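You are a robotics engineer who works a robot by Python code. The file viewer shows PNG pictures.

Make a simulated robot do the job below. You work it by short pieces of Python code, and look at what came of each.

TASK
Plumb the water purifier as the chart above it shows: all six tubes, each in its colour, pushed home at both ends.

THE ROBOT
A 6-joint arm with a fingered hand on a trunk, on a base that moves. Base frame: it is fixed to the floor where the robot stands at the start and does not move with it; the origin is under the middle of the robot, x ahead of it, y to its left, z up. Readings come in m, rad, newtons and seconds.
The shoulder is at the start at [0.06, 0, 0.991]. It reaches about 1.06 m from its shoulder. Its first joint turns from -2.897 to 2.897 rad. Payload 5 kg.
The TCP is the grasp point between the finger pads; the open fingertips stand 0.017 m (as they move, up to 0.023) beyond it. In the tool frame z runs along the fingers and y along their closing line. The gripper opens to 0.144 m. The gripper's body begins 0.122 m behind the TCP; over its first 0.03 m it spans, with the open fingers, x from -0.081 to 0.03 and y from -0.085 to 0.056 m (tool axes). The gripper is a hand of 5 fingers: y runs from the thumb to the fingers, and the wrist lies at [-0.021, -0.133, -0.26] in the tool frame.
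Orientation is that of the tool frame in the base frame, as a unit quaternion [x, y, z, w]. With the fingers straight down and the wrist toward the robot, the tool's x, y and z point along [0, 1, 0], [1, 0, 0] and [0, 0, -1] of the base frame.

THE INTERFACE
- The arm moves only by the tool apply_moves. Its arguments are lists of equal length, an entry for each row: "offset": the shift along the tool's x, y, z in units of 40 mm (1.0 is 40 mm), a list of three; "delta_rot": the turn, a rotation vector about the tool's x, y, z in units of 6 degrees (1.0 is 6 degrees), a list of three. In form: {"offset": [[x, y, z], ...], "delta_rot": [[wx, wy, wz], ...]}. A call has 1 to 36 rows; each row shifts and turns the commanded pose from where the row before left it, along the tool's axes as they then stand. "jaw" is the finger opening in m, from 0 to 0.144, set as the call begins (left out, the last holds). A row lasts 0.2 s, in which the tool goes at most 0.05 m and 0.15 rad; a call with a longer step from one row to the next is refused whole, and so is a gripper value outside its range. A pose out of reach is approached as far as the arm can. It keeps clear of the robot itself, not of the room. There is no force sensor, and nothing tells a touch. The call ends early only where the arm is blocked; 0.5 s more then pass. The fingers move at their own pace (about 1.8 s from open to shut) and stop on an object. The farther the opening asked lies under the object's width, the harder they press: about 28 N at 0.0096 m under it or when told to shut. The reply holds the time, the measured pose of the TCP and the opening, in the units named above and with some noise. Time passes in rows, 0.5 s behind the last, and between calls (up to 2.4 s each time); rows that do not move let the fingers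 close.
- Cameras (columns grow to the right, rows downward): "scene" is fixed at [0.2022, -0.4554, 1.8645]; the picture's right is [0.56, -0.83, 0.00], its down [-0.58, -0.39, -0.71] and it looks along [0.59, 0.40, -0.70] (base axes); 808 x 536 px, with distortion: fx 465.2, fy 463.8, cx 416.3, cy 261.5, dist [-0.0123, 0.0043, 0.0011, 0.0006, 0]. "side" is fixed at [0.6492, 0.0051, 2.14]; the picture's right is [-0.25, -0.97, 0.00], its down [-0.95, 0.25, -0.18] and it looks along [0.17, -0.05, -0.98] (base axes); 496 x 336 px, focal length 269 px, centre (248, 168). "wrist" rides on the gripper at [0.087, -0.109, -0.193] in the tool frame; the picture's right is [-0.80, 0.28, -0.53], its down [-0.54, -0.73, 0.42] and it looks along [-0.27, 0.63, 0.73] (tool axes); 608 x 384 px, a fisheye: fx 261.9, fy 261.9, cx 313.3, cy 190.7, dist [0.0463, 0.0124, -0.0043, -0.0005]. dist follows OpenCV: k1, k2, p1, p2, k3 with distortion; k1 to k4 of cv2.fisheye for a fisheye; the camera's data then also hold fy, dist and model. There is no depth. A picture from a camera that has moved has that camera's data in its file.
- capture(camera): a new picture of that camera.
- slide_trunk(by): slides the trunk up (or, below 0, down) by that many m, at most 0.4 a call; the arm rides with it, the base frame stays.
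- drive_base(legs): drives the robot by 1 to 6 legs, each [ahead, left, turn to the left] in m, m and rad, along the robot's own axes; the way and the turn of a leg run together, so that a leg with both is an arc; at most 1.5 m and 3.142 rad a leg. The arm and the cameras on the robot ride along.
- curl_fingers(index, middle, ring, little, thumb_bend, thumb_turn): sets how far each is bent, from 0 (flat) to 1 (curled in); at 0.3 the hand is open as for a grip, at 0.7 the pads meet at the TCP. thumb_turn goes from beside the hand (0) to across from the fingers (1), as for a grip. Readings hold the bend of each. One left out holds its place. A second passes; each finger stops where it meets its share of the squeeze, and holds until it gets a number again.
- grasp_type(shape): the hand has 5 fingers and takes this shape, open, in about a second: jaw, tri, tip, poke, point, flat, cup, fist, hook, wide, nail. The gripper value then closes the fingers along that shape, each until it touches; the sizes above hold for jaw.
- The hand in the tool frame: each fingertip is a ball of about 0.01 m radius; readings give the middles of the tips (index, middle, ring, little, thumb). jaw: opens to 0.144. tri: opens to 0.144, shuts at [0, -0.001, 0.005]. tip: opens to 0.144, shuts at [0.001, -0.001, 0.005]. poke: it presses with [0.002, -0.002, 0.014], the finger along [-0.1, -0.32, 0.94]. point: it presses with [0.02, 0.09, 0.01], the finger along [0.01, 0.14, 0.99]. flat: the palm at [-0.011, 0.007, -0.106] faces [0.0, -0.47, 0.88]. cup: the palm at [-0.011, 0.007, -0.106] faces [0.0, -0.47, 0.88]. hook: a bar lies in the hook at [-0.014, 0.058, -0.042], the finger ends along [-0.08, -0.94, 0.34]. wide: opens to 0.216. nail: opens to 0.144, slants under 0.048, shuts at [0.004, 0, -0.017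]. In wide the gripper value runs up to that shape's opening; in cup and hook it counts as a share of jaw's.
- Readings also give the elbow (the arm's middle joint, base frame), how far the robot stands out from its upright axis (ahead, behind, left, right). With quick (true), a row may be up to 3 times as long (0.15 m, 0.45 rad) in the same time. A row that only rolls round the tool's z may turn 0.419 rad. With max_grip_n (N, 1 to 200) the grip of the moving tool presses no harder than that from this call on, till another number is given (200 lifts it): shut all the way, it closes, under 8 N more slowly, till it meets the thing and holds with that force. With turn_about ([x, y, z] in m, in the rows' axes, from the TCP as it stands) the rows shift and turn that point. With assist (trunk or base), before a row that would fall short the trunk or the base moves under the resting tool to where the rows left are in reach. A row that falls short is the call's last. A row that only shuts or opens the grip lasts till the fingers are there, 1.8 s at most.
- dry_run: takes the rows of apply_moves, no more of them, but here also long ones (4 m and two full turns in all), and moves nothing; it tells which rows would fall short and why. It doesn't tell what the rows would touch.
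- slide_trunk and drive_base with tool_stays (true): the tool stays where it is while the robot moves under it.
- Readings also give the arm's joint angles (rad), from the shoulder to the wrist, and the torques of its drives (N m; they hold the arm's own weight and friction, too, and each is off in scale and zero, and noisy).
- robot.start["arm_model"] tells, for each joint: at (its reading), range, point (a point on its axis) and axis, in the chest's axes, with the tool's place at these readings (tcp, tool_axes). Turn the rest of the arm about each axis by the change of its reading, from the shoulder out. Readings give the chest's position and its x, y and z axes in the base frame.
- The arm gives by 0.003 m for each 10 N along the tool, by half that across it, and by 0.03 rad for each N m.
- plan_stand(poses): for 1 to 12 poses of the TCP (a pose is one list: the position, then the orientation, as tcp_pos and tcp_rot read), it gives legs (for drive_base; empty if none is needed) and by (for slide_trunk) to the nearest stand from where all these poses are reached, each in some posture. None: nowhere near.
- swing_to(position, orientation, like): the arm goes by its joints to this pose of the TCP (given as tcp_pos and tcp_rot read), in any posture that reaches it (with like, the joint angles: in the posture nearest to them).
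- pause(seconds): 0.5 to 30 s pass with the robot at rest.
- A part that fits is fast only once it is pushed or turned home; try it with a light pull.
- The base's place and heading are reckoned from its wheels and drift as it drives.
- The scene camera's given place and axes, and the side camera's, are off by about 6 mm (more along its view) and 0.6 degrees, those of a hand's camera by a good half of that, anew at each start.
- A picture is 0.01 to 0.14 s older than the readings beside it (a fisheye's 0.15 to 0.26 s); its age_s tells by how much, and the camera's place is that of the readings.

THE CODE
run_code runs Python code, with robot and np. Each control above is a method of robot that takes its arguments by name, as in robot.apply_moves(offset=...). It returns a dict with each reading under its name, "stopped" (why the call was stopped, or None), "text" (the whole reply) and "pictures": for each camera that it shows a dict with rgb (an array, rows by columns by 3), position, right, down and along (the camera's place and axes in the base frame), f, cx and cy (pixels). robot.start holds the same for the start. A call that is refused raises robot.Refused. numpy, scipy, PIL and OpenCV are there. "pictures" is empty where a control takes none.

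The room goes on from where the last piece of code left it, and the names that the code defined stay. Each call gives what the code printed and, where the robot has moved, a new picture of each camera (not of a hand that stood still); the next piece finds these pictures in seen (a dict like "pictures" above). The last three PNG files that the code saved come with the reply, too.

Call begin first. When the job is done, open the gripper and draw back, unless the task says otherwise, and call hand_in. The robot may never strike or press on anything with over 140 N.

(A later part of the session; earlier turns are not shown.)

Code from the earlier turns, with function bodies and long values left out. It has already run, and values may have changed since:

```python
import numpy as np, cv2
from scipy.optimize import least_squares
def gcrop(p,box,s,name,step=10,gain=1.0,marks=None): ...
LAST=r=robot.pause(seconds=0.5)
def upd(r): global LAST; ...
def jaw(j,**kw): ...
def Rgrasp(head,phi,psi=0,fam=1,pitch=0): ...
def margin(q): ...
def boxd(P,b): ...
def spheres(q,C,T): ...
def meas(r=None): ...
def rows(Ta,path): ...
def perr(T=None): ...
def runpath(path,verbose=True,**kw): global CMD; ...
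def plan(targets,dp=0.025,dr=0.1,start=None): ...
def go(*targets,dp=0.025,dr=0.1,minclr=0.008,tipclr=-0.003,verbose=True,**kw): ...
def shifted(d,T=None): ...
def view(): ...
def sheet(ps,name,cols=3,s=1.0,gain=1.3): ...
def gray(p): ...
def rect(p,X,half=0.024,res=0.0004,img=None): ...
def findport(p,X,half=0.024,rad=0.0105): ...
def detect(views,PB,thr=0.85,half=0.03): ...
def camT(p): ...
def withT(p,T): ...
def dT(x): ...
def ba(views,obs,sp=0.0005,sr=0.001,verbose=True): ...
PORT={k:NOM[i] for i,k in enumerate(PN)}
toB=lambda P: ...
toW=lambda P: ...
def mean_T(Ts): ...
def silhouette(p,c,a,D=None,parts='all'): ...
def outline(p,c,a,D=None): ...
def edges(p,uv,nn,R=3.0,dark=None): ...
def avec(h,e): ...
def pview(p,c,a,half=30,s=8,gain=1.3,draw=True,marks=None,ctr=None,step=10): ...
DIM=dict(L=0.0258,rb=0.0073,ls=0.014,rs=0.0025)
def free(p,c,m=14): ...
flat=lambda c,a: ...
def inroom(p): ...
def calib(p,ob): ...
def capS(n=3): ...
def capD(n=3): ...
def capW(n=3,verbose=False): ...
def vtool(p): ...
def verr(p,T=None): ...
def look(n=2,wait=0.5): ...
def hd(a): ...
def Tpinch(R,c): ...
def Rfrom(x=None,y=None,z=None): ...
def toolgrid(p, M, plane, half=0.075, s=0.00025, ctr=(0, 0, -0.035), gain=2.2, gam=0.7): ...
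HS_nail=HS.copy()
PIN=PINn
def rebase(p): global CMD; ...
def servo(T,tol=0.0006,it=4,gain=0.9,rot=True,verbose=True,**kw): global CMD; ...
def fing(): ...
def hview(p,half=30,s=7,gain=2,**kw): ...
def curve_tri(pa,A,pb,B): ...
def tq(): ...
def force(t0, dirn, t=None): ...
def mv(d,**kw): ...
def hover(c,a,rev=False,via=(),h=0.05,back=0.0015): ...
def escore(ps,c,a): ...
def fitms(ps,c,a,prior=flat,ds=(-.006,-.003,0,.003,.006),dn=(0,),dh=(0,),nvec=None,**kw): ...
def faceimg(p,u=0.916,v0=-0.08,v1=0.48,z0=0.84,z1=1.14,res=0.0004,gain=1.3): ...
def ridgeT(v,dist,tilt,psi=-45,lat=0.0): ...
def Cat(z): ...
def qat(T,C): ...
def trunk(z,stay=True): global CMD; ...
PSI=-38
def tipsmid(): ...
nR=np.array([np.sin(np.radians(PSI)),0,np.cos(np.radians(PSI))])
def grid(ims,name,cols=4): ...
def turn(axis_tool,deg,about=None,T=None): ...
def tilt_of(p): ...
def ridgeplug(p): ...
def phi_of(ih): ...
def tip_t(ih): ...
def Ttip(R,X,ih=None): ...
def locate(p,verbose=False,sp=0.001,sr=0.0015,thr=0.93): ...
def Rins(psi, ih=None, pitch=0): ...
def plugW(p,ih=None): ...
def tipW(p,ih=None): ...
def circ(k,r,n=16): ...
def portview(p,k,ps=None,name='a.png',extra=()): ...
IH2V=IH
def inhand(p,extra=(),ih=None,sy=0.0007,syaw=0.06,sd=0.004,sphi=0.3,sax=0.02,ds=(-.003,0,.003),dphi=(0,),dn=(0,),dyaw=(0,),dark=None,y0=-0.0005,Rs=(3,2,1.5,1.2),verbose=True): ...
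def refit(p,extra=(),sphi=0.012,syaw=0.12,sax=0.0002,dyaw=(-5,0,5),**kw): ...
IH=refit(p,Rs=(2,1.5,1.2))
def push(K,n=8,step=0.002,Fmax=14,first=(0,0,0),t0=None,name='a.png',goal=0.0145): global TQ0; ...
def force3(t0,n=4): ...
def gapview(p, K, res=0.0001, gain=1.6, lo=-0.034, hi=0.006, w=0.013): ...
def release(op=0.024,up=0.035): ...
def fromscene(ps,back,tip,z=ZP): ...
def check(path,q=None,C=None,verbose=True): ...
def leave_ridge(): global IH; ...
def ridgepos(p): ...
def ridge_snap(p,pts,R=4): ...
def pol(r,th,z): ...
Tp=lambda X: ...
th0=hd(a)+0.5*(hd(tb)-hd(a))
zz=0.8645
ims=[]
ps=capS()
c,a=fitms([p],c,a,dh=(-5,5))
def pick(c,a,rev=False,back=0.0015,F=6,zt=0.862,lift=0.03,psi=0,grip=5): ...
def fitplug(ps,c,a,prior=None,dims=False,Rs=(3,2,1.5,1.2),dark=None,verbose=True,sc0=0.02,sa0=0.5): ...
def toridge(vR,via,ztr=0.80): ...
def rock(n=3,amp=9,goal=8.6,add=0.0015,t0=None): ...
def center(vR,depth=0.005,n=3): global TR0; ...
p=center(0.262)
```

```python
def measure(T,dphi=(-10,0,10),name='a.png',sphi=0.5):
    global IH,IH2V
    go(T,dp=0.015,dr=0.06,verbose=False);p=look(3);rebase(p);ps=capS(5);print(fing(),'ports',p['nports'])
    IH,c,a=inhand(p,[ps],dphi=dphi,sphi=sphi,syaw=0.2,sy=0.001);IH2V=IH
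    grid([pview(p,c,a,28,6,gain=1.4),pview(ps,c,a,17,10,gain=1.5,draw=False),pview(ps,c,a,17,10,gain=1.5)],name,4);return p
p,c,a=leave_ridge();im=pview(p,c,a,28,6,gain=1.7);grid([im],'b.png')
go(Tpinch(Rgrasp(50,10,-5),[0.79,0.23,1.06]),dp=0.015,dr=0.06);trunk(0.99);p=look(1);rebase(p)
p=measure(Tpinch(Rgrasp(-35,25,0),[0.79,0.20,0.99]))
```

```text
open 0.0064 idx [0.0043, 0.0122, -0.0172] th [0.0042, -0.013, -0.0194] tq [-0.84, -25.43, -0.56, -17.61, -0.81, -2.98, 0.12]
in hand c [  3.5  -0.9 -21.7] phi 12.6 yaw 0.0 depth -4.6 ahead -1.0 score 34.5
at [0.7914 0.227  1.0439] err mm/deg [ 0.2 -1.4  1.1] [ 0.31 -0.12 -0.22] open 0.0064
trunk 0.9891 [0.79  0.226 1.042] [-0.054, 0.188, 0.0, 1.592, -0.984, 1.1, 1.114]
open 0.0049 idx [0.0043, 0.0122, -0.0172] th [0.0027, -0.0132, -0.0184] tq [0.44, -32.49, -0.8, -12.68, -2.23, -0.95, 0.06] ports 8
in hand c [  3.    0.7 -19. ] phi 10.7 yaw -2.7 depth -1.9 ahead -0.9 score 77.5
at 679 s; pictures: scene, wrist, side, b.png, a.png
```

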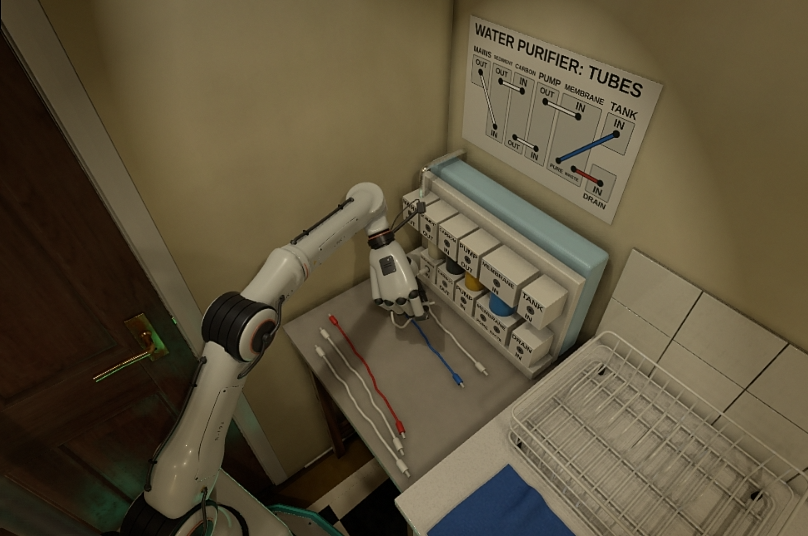

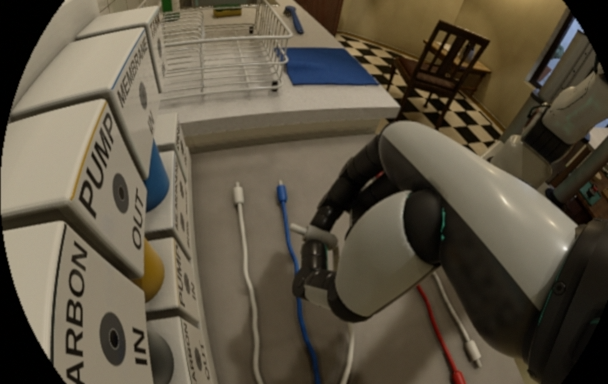

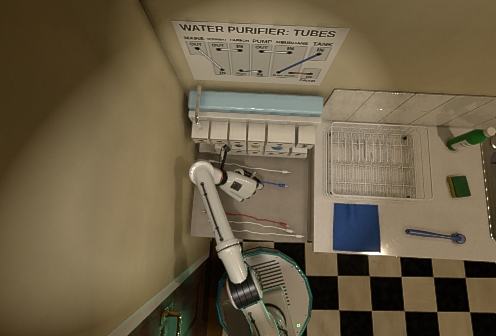

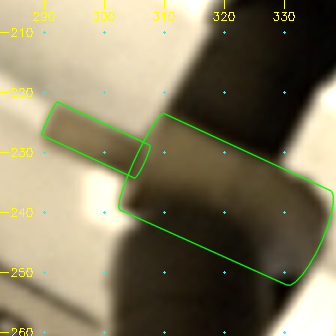

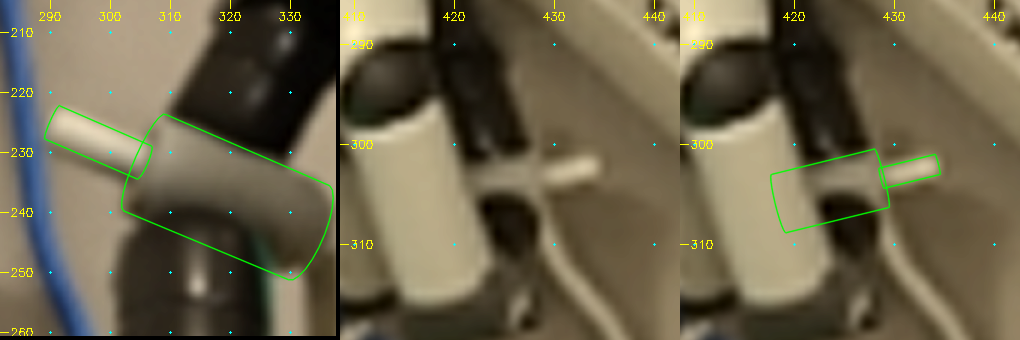

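```python
def pivot(vE,tau_end=41,psi=5,via=(),grip=10):
    global IH
    tau0=max(phi_of(IH)+3,12);R1=Rgrasp(0,tau0,psi);Xe=np.array([0.9235,vE,1.030])
    T0_=Ttip(R1,Xe-[0.04,0,0]);go(*via,T0_,dp=0.015,dr=0.06,verbose=False,max_grip_n=grip);p=servo(T0_,it=2,tol=0.001)
    T1=Ttip(R1,Xe);go(T1,dp=0.008,minclr=0.003,tipclr=0.003,verbose=False)
    pc=(T1@np.r_[PIN,1])[:3];pc[2]=1.029
    go(Tpinch(Rgrasp(0,(tau0+tau_end)/2,psi),pc),Tpinch(Rgrasp(0,tau_end,psi),pc),minclr=0.002,tipclr=0.0,verbose=False,dr=0.03)
    p=look(2);print('pinch',np.round((vtool(p)@np.r_[PIN,1])[:3],4),fing())
    f=np.radians(tau_end-5);a=np.array([np.cos(f),0,np.sin(f)]);ah=(IH[0]-PIN)@IH[1];dp_=(IH[0]-PIN)@np.array([-IH[1][2],0,IH[1][0]])
    IH=(PIN+ah*a+dp_*np.array([-a[2],0,a[0]]),a);IH,c,a=inhand(p,ds=(0,),dphi=(-15,0),sphi=0.3,syaw=0.03,sd=0.001,sax=0.001)
    grid([pview(p,c,a,28,6,gain=1.5)],'b.png')
    jaw(0.0,max_grip_n=40);upd(robot.pause(seconds=1));mv([-0.01,0,-0.002],dp=0.005);mv([-0.04,0,0],dp=0.015)
pivot(0.245)
p=measure(Tpinch(Rgrasp(-30,35,0),[0.80,0.22,1.0]),dphi=(-10,0,8))
```

```text
servo 0 left mm [-0.2  0.1 -0.5] deg [-0.11  0.16  0.3 ] ports 0
{'err': np.float64(0.0023), 'margin': np.float64(0.19), 'maxdq': np.float64(0.23), 'minq6': np.float64(2.01), 'q': array([-0.07,  1.08,  0.22, -1.44,  2.28,  1.05]), 'tips': (0.0082, 'itip', 'pur', 4), 'body': (0.0076, 'iDIP', 'pur', 4), 'qf': array([-0.07100897,  1.07900601,  0.        ,  0.22383064, -1.44398245,
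        2.27596003,  1.0543367 ])}
Traceback (most recent call last):
  File "code81", line 14, in <module>
    pivot(0.245)
    ~~~~~^^^^^^^
  File "code81", line 6, in pivot
    T1=Ttip(R1,Xe);go(T1,dp=0.008,minclr=0.003,tipclr=0.003,verbose=False)
                   ~~^^^^^^^^^^^^^^^^^^^^^^^^^^^^^^^^^^^^^^^^^^^^^^^^^^^^^
  File "code9", line 60, in go
    print(c);raise RuntimeError('path refused by my check')
             ^^^^^^^^^^^^^^^^^^^^^^^^^^^^^^^^^^^^^^^^^^^^^^
RuntimeError: path refused by my check
at 683 s; pictures: scene, wrist, side
```

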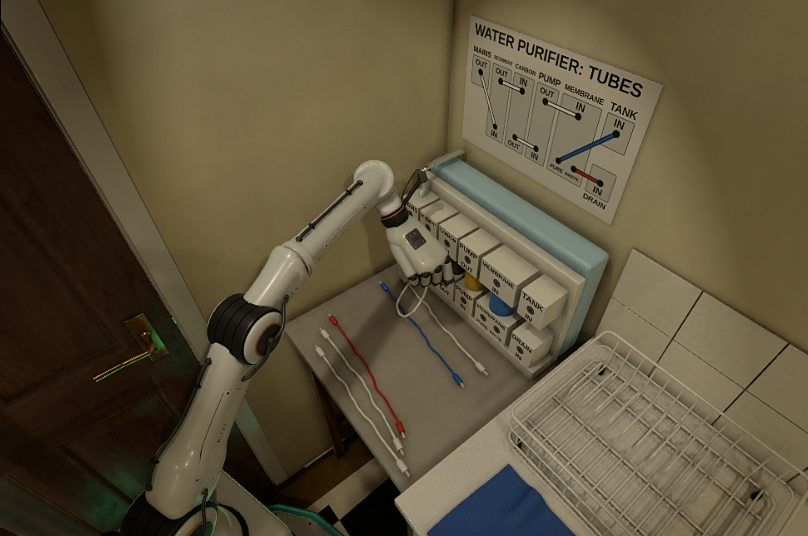

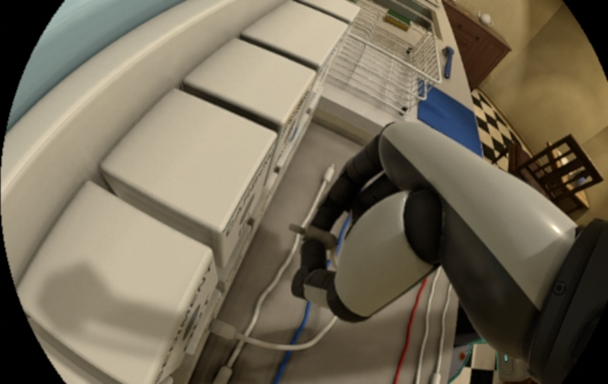

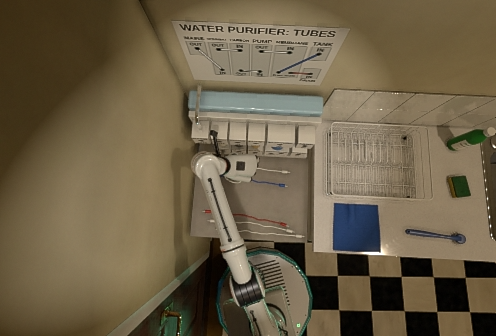

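```python
trunk(1.12);p=look(1);rebase(p)
pivot(0.245)
p=measure(Tpinch(Rgrasp(-30,35,0),[0.80,0.22,1.0]),dphi=(-10,0,8))
```

```text
trunk 1.1202 [0.857 0.245 1.009] [-0.089, 0.77, 0.0, 1.089, -1.1, 1.63, 1.73]
servo 0 left mm [ 0.7 -0.4 -1.5] deg [-0.01  0.1  -0.22] ports 1
pinch [0.8976 0.2436 1.0291] open 0.0050 idx [0.0051, 0.0124, -0.0162] th [0.0041, -0.0124, -0.0178] tq [-0.78, -32.78, -1.13, -14.8, -2.52, -0.4, -0.02]
in hand c [  4.2   0.3 -19.8] phi 42.1 yaw 0.2 depth -2.5 ahead -1.4 score 25.7
{'err': np.float64(0.0), 'margin': np.float64(0.41), 'maxdq': np.float64(0.07), 'minq6': np.float64(1.25), 'q': array([-0.2 ,  0.8 ,  1.25, -1.36,  1.84,  2.45]), 'tips': (0.0637, 'ttip', 'pur', 0), 'body': (0.0045, 'wrist', 'wallL', 8), 'qf': array([-0.19997274,  0.79701535,  0.        ,  1.25274228, -1.36035075,
        1.83665157,  2.4526183 ])}
Traceback (most recent call last):
  File "code82", line 4, in <module>
    p=measure(Tpinch(Rgrasp(-30,35,0),[0.80,0.22,1.0]),dphi=(-10,0,8))
  File "code80", line 4, in measure
    go(T,dp=0.015,dr=0.06,verbose=False);p=look(3);rebase(p);ps=capS(5);print(fing(),'ports',p['nports'])
    ~~^^^^^^^^^^^^^^^^^^^^^^^^^^^^^^^^^^
  File "code9", line 60, in go
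    print(c);raise RuntimeError('path refused by my check')
             ^^^^^^^^^^^^^^^^^^^^^^^^^^^^^^^^^^^^^^^^^^^^^^
RuntimeError: path refused by my check
at 699 s; pictures: scene, wrist, side, b.png
```

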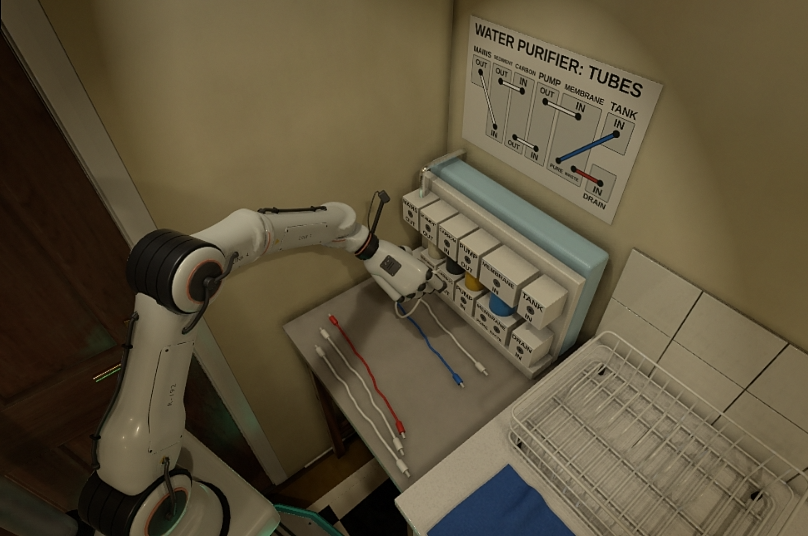

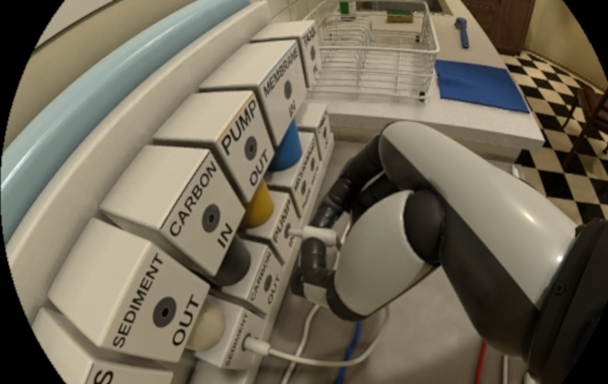

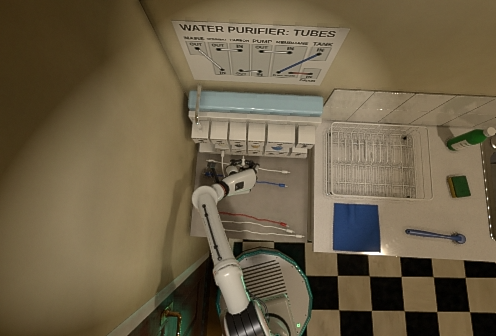

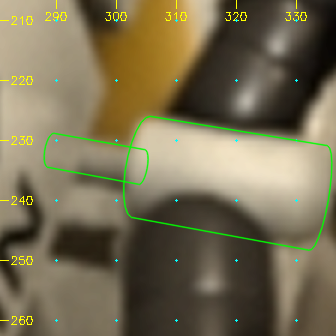

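```python
p=measure(Tpinch(Rgrasp(-30,38,0),[0.80,0.18,1.0]),dphi=(-10,0,8),name='b.png')
def approach(K,psi,via=(),stand=0.002,far=0.035):
    global IH
    T=Ttip(Rins(psi),PORT[K]-[far,0,0]);check(plan(list(via)+[T,Ttip(Rins(psi),PORT[K]+[0.018,0,0])]))
    go(*via,T,dp=0.015,dr=0.06,verbose=False,minclr=0.005);p=look(2);rebase(p);IH=refit(p,Rs=(3,2,1.5,1.2))
    T=Ttip(Rins(psi),PORT[K]-[0.010,0,0]);go(T,dp=0.008,dr=0.04,verbose=False,minclr=0.002);p=servo(T,minclr=0.002,it=2);p=capW(3);IH=refit(p,Rs=(2,1.5,1.2))
    T=Ttip(Rins(psi),PORT[K]-[stand,0,0]);go(T,dp=0.004,verbose=False,minclr=0.002);p=servo(T,minclr=0.002,it=4,tol=0.0005)
    p=capW(3,True);IH=refit(p,Rs=(2,1.5,1.2));print('tip-port',np.round((tipW(p)-PORT[K])*1000,1),fing())
    portview(p,K,capS(8));return p
K='mains';SKIP={'sedin'}
p=approach(K,45,via=[Tpinch(Rgrasp(0,38,25),[0.82,0.30,1.07])])
```

```text
open 0.0040 idx [0.0051, 0.0115, -0.0169] th [0.004, -0.0127, -0.0181] tq [-0.22, -30.83, -1.02, -12.05, -2.36, 0.13, -0.11] ports 8
in hand c [  3.9   1.3 -19.3] phi 41.3 yaw -7.3 depth -2.0 ahead -1.4 score 67.4
{'err': np.float64(0.0), 'margin': np.float64(0.42), 'maxdq': np.float64(0.1), 'minq6': np.float64(1.02), 'q': array([-0.18,  0.75,  1.04, -0.62,  1.14,  2.45]), 'tips': (-0.0041, 'ttip', 'pur', 15), 'body': (-0.0017, 'tIP', 'pur', 15)}
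tether 0.187
in hand c [  3.7   1.4 -19.3] phi 41.3 yaw -13.0 depth -1.8 ahead -1.8 score 31.3
{'err': np.float64(0.0), 'margin': np.float64(0.46), 'maxdq': np.float64(0.07), 'minq6': np.float64(1.1), 'q': array([-0.2 ,  0.72,  1.06, -0.64,  1.26,  2.48]), 'tips': (0.0215, 'ttip', 'pur', 3), 'body': (-0.0025, 'wrist', 'wallL', 3), 'qf': array([-0.20281524,  0.72203972,  0.        ,  1.05882991, -0.63791042,
        1.25774045,  2.47681453])}
Traceback (most recent call last):
  File "code83", line 12, in <module>
    p=approach(K,45,via=[Tpinch(Rgrasp(0,38,25),[0.82,0.30,1.07])])
  File "code83", line 7, in approach
    T=Ttip(Rins(psi),PORT[K]-[0.010,0,0]);go(T,dp=0.008,dr=0.04,verbose=False,minclr=0.002);p=servo(T,minclr=0.002,it=2);p=capW(3);IH=refit(p,Rs=(2,1.5,1.2))
                                          ~~^^^^^^^^^^^^^^^^^^^^^^^^^^^^^^^^^^^^^^^^^^^^^^^
  File "code9", line 60, in go
    print(c);raise RuntimeError('path refused by my check')
             ^^^^^^^^^^^^^^^^^^^^^^^^^^^^^^^^^^^^^^^^^^^^^^
RuntimeError: path refused by my check
at 716 s; pictures: scene, wrist, side, b.png
```

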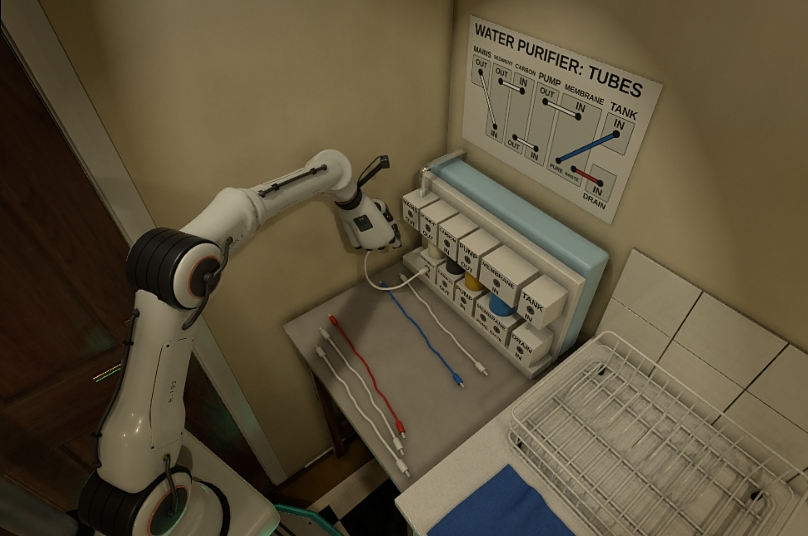

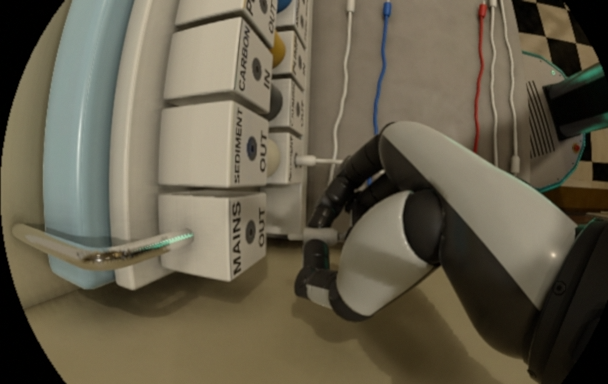

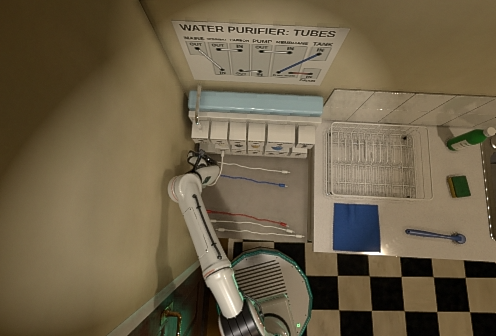

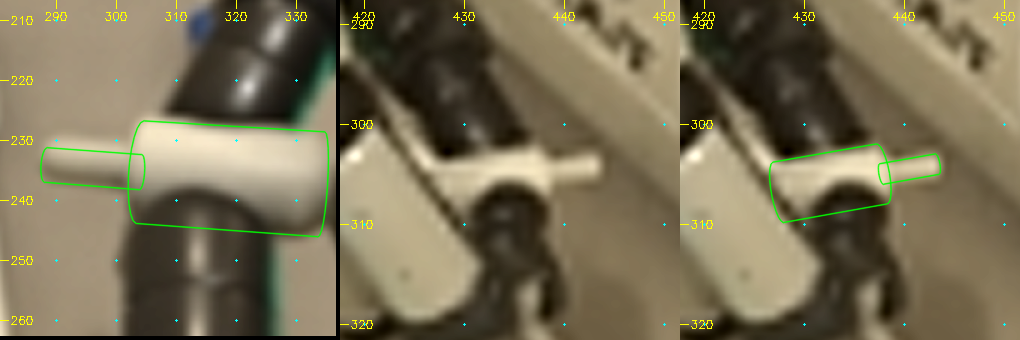

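```python
ih_=(IH2V[0],IH2V[1]*[1,0.4,1]);go(Ttip(Rins(58,ih_),PORT[K]-[0.035,0.01,0],ih_),dp=0.008,dr=0.04,minclr=0.003);p=look(4);rebase(p);print(fing())
ih,c,a=inhand(p,ih=IH2V,ds=(0,),dyaw=(-5,0,5),sphi=0.012,syaw=0.2,sax=0.0005,sd=0.0005,y0=0.0,sy=0.0015)
ps=capS(6)
grid([hview(p,28,10,gain=1.5),pview(p,c,a,28,10,gain=1.5,ctr=(312,240)),pview(ps,c,a,20,14,gain=1.5)],'a.png')
```

```text
at [0.8643 0.4222 1.0657] err mm/deg [ 0.1  0.4 -1.1] [0.04 0.07 0.24] open 0.0029
open 0.0029 idx [0.006, 0.0116, -0.0151] th [0.0019, -0.012, -0.0179] tq [-0.27, -29.88, -0.54, -15.93, -0.26, -1.67, -0.12]
in hand c [  3.5   1.6 -19.4] phi 41.3 yaw -11.4 depth -1.8 ahead -2.0 score 34.9
at 719 s; pictures: scene, wrist, side, a.png
```

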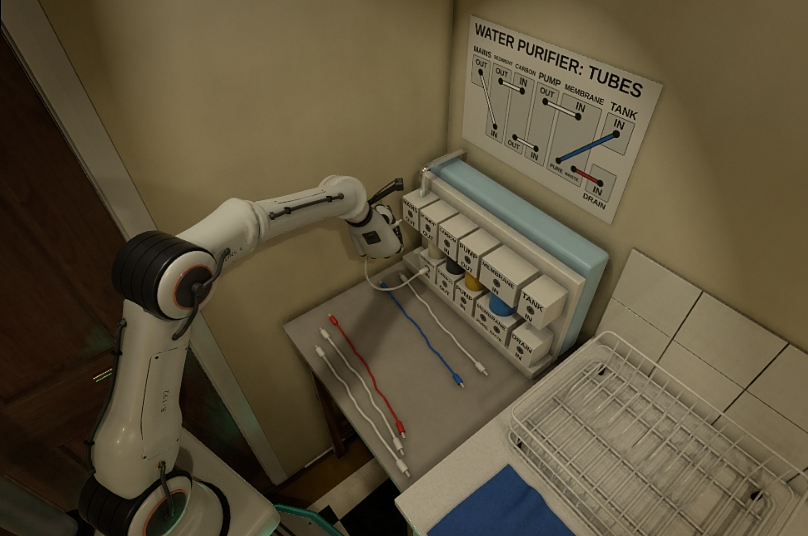

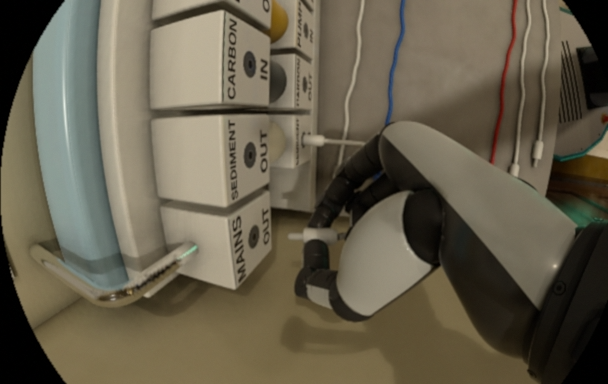

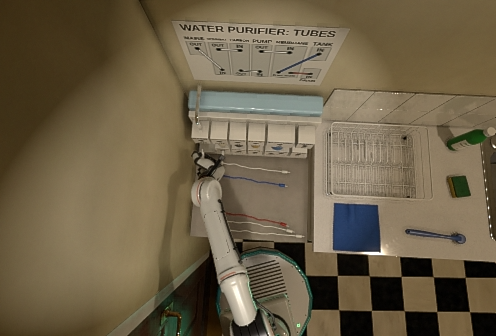

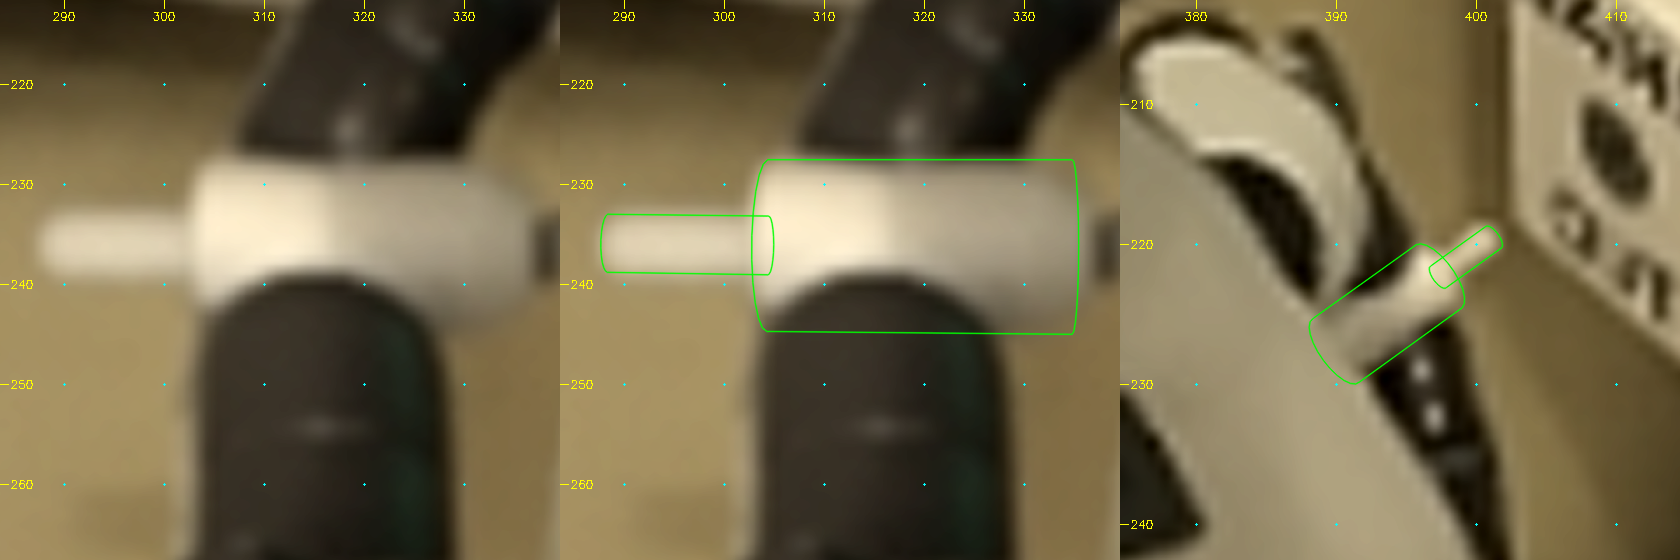

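```python
IH=ih;jaw(0.0,max_grip_n=12)
go(Tpinch(Rgrasp(0,38,25),[0.82,0.30,1.07]),dp=0.015,dr=0.06)
IH=(ih[0]+np.array([0.0015,-0.0012,-0.002]),ih[1])
p=measure(Tpinch(Rgrasp(-35,38,0),[0.80,0.17,1.03]),dphi=(-10,0,8))
```

```text
at [0.8286 0.3059 1.0539] err mm/deg [ 0.9 -0.2 -1.8] [-0.12  0.23  0.42] open 0.0032
open 0.0032 idx [0.006, 0.012, -0.0166] th [0.0028, -0.0135, -0.0179] tq [-1.04, -31.2, -1.02, -11.97, -2.49, -0.02, -0.1] ports 7
in hand c [  3.9   1.3 -19.9] phi 41.2 yaw -9.3 depth -2.5 ahead -1.9 score 69.0
at 725 s; pictures: scene, wrist, side, a.png
```

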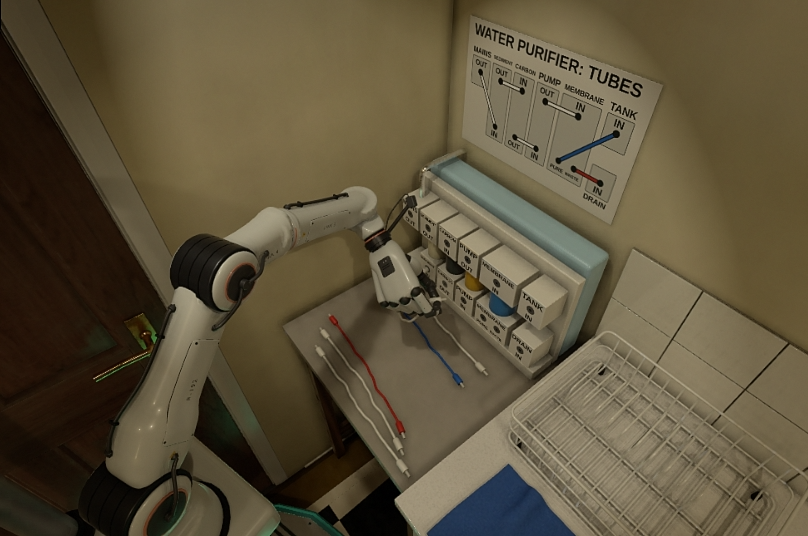

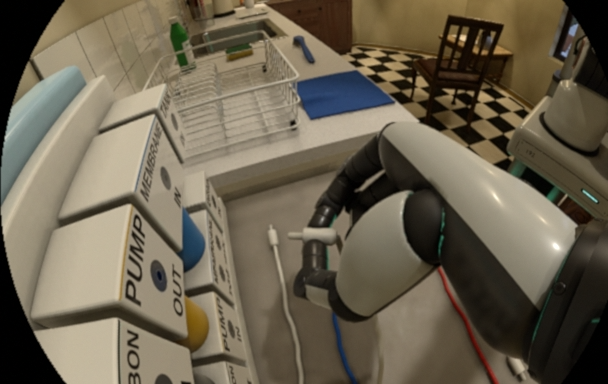

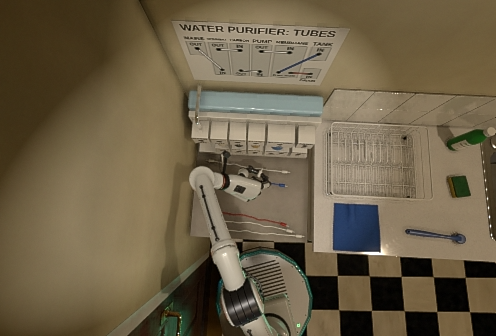

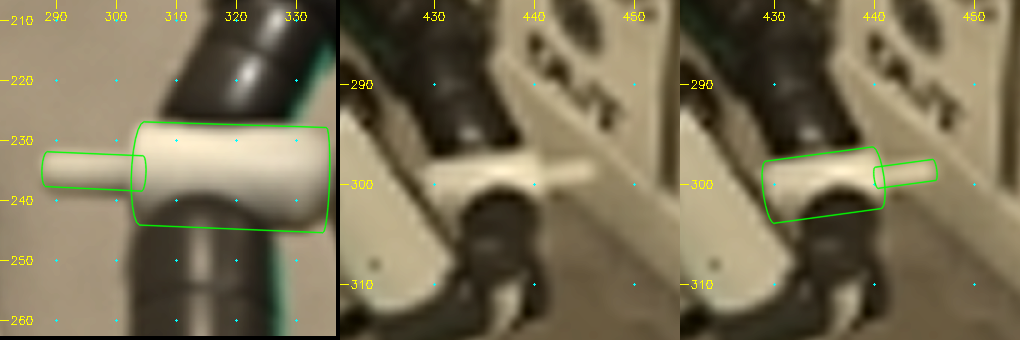

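```python
jaw(0.0,max_grip_n=22)
p=approach(K,58,via=[Tpinch(Rgrasp(0,38,30),[0.82,0.30,1.07])])
```

```text
{'err': np.float64(0.0), 'margin': np.float64(0.45), 'maxdq': np.float64(0.12), 'minq6': np.float64(0.88), 'q': array([-0.11,  0.69,  1.14, -0.31,  0.99,  2.4 ]), 'tips': (-0.0053, 'ttip', 'pur', 16), 'body': (0.0001, 'tIP', 'pur', 16)}
tether 0.204
in hand c [  3.8   1.1 -20. ] phi 41.4 yaw -12.2 depth -2.5 ahead -2.0 score 33.7
servo 0 left mm [-0.4 -0.3  0.3] deg [ 0.33  0.25 -0.39] ports 3
in hand c [  3.9   1.  -20. ] phi 41.2 yaw -12.6 depth -2.5 ahead -1.9 score 21.7
servo 0 left mm [-0.2 -0.1 -1. ] deg [ 0.17  0.18 -0.29] ports 2
locate [('sedout', 0.96), ('carbin', 0.96)] corr mm [ 0.1 -1.2 -1.5] deg [ 0.05  0.   -0.02] res [0.7 0.3]
in hand c [  3.7   1.1 -20. ] phi 41.6 yaw -13.1 depth -2.3 ahead -2.2 score 26.7
tip-port [-1.9  0.6  1. ] open 0.0028 idx [0.005, 0.0111, -0.0155] th [0.0018, -0.0124, -0.0184] tq [-0.68, -33.59, -1.04, -15.15, -0.27, -1.32, -0.09]
at 741 s; pictures: scene, wrist, side, a.png
```

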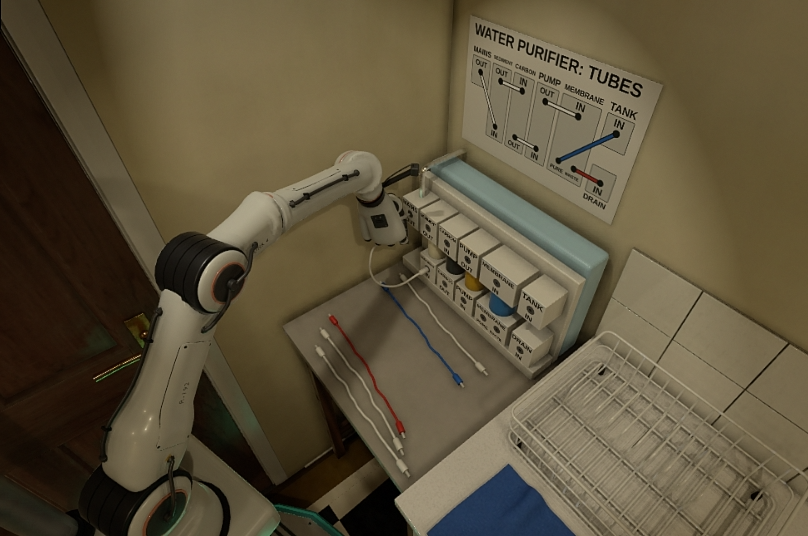

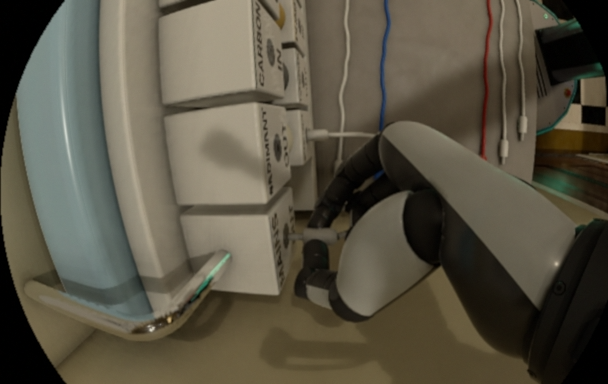

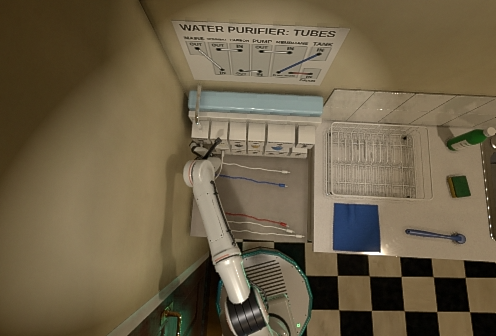

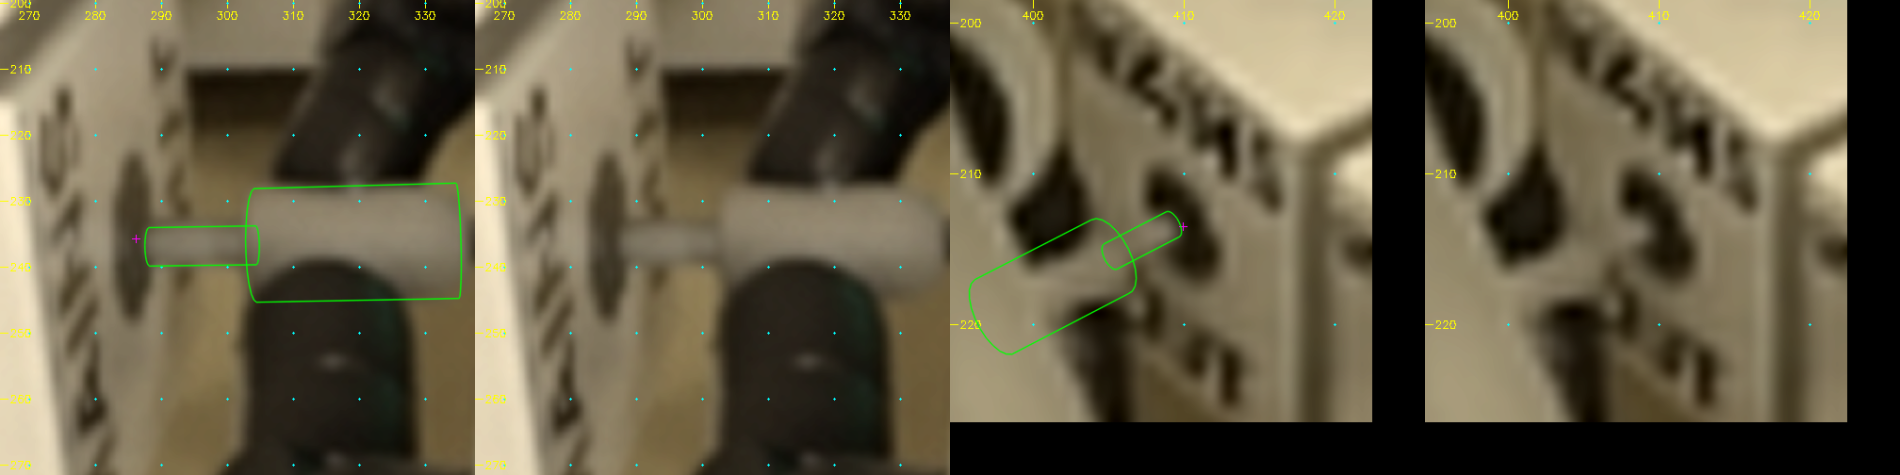

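```python
import inspect
p=look(3);rebase(p);print(np.round((tipW(p)-PORT[K])*1000,1),p['nports'])
p=push('mains',n=6,step=0.002,Fmax=12,first=(0,-0.0005,-0.0008))
```

```text
[-1.9  0.6  1. ] 2
0 tip [-0.3 -0.4 -0.1] cmd 0.0 F 0.1 ports 2 open 0.0028 x 0.005 0.0018
1 tip [ 1.2  0.3 -0.4] cmd 2.0 F 3.0 ports 2 open 0.0032 x 0.005 0.0018
2 tip [ 3.9 -0.2 -0.2] cmd 4.0 F 2.4 ports 2 open 0.0032 x 0.005 0.0013
3 tip [ 4.5  0.1 -0.8] cmd 6.0 F 4.1 ports 2 open 0.0035 x 0.005 0.0008
4 tip [ 5.4  0.1 -0.4] cmd 8.0 F 6.6 ports 2 open 0.0035 x 0.0055 0.0008
5 tip [ 7.7 -0.  -0.3] cmd 10.0 F 7.0 ports 2 open 0.0041 x 0.0062 0.0008
at 747 s; pictures: scene, wrist, side, a.png
```

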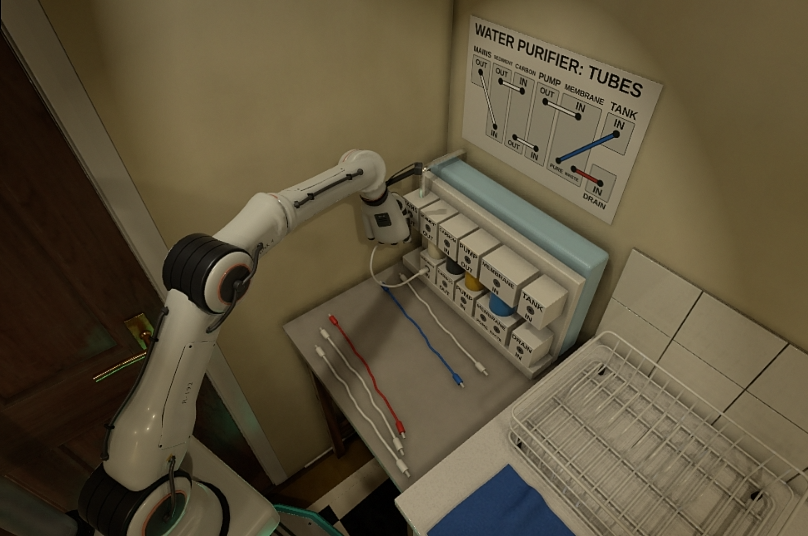

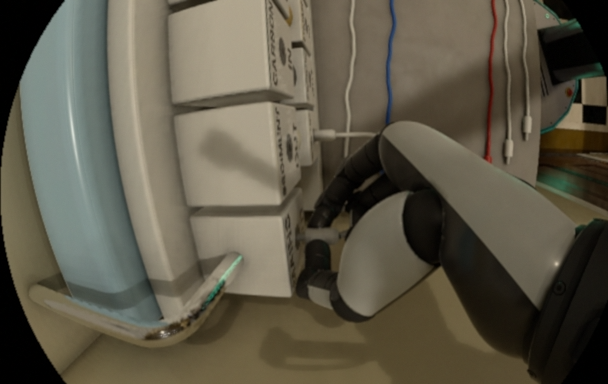

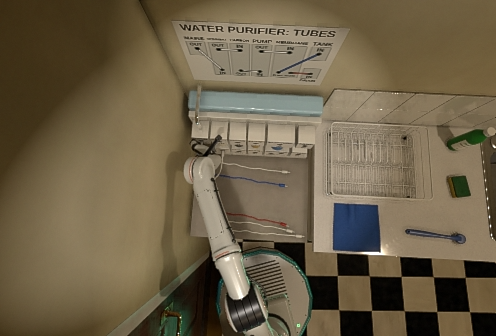

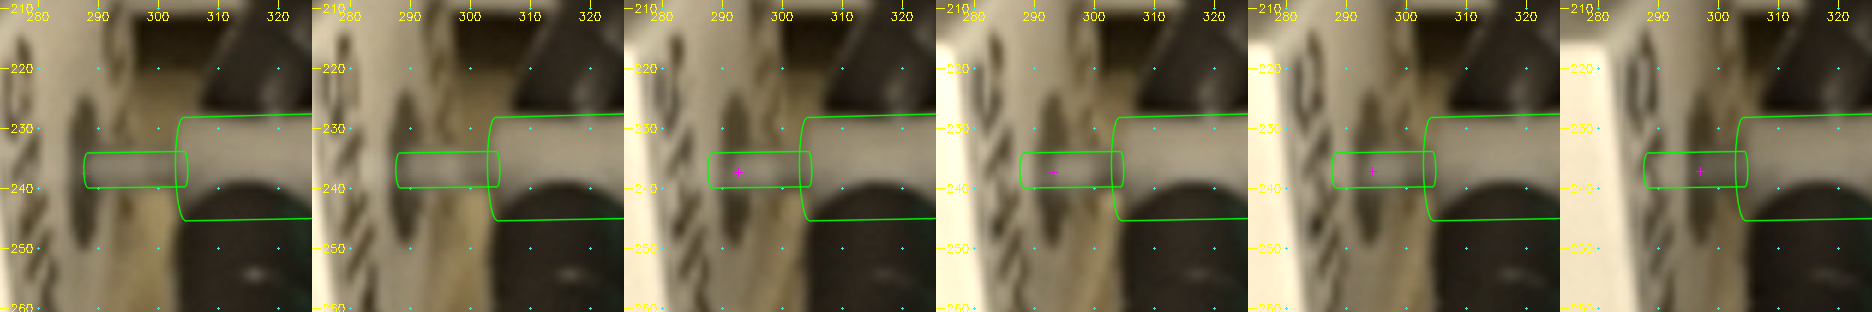

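```python
p=push('mains',n=5,step=0.002,Fmax=24,t0=1)
print(force3(TQ0));grid([gapview(p,K)],'b.png')
```

```text
0 tip [ 8.1  0.1 -0.4] cmd 12.0 F 10.4 ports 2 open 0.0043 x 0.0067 0.0008
1 tip [ 8.6  0.  -0.3] cmd 14.0 F 12.9 ports 2 open 0.0045 x 0.0067 0.0008
2 tip [10.1  0.2  0.2] cmd 16.0 F 16.6 ports 2 open 0.0049 x 0.0067 0.0002
3 tip [10.6  0.1  0. ] cmd 18.0 F 17.7 ports 2 open 0.0049 x 0.0067 -0.0009
4 tip [12.   0.1 -0.9] cmd 20.0 F 19.8 ports 2 open 0.005 x 0.0067 -0.0009
(array([-21.6,  -2.3,   2.8]), array([0.4, 0.4, 0.5]))
at 754 s; pictures: scene, wrist, side, a.png, b.png
```

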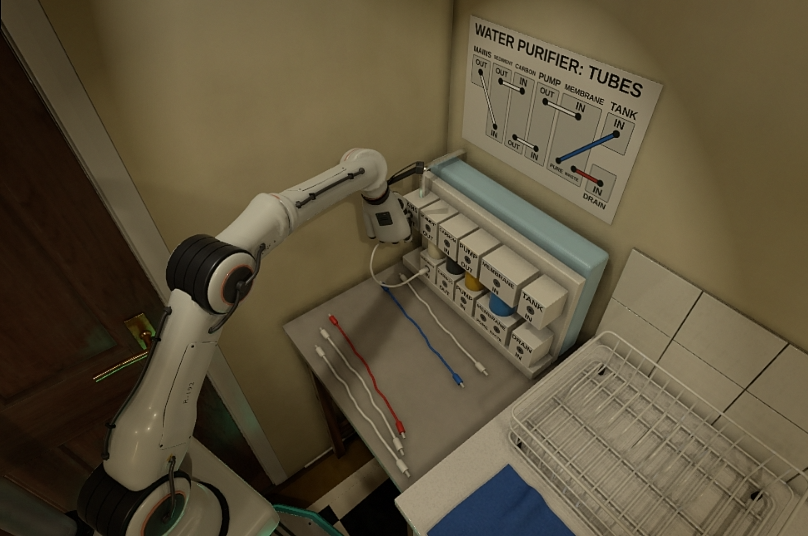

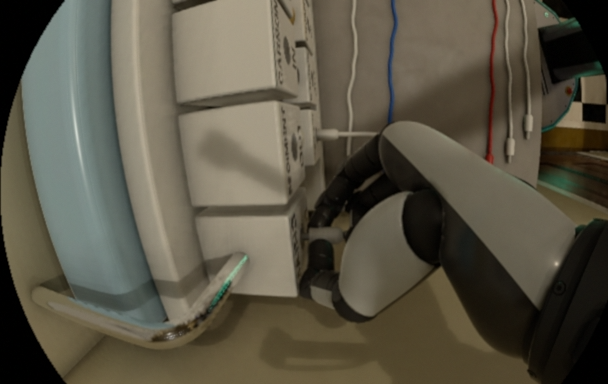

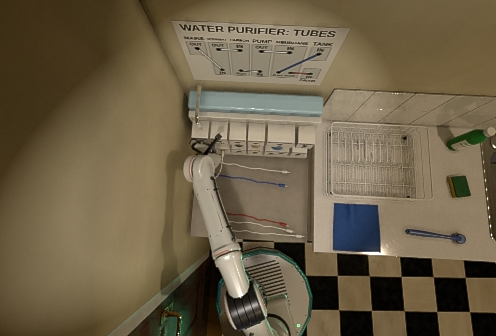

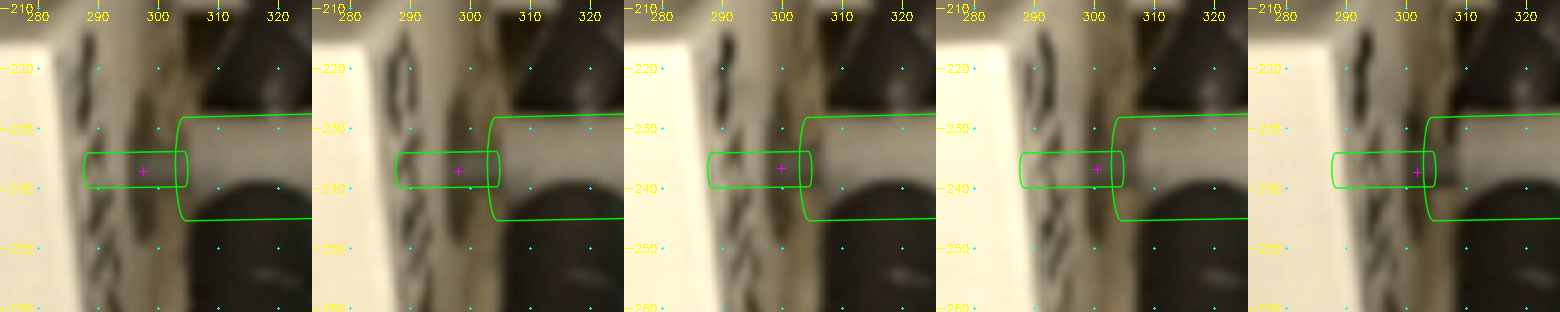

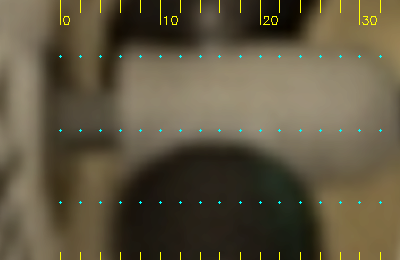

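```python
jaw(0.0,max_grip_n=30);ims=[]
for i in range(4):
    mv([0.002,0,0],dp=0.004,minclr=-0.03,tipclr=-0.03);p=look(2);f=force(TQ0,[-1,0,0])
    print(i,np.round((tipW(p)-PORT[K])*1000,1),'F %.1f'%f,fing());ims.append(gapview(p,K))
    if f>31:break
print(force3(TQ0));grid(ims,'a.png',4)
```

```text
0 [13.9  0.2  0.9] F 20.9 open 0.0062 idx [0.0049, 0.0131, -0.0158] th [-0.0023, -0.0112, -0.0216] tq [5.06, -33.1, -1.27, -21.36, -1.47, -5.61, 0.06]
1 [14.6 -0.1 -0.5] F 25.6 open 0.0064 idx [0.0053, 0.0123, -0.0162] th [-0.0023, -0.0112, -0.0216] tq [7.37, -32.66, -1.09, -21.96, -2.12, -6.5, 0.19]
2 [14.8  0.  -0.4] F 28.9 open 0.0063 idx [0.0053, 0.0123, -0.0162] th [-0.0023, -0.0112, -0.0216] tq [8.32, -33.57, -1.45, -22.36, -2.45, -7.2, 0.28]
3 [15.   0.5  0.9] F 33.4 open 0.0075 idx [0.0053, 0.0123, -0.0162] th [-0.0023, -0.0112, -0.0216] tq [9.7, -33.43, -1.17, -24.52, -2.91, -8.07, 0.3]
(array([-35.7,  -1.4,   1.9]), array([0.4, 0.4, 0.5]))
at 760 s; pictures: scene, wrist, side, a.png
```

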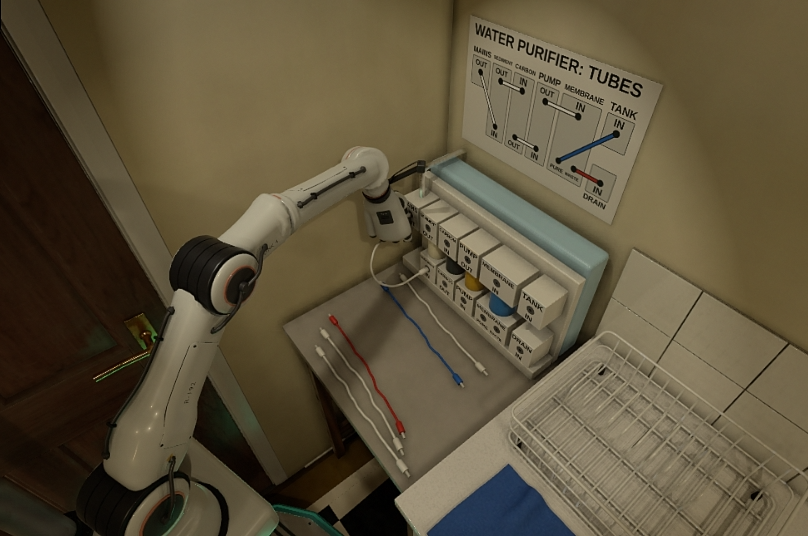

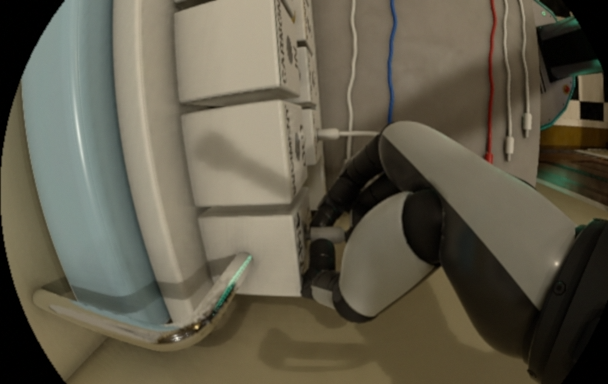

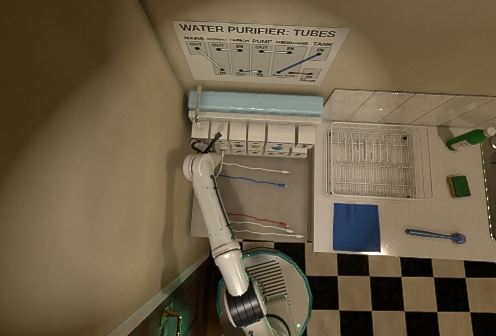

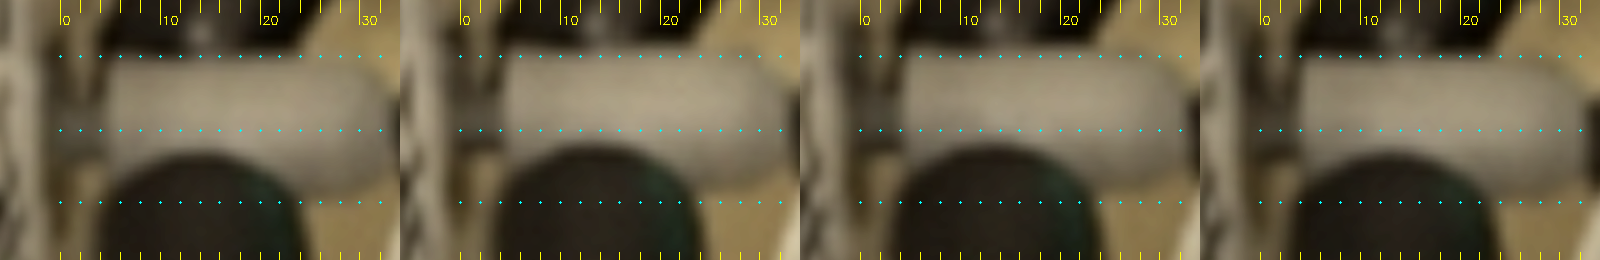

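```python
ims=[]
for i in range(7):
    mv([-0.003,0,0],dp=0.004,minclr=-0.03,tipclr=-0.03);p=look(2);f=force(TQ0,[-1,0,0])
    print(i,np.round((tipW(p)-PORT[K])*1000,1),'F %.1f'%f,LAST['opening']);ims.append(gapview(p,K))
    if f<6:break
print(force3(TQ0));grid(ims[-4:],'a.png',4);gcrop(p,(270,180,400,330),6,'b.png',gain=1.5);
```

```text
0 [14.9  0.5  0.7] F 25.1 0.007
1 [15.   0.3 -1.1] F 19.9 0.007
2 [14.7  0.1 -1. ] F 11.7 0.0062
3 [14.4 -0.  -1. ] F 6.1 0.0063
4 [13.4 -0.   0.5] F 1.5 0.0051
(array([-2.4, -0.9,  1.5]), array([0.4, 0.4, 0.5]))
at 767 s; pictures: scene, wrist, side, a.png, b.png
```

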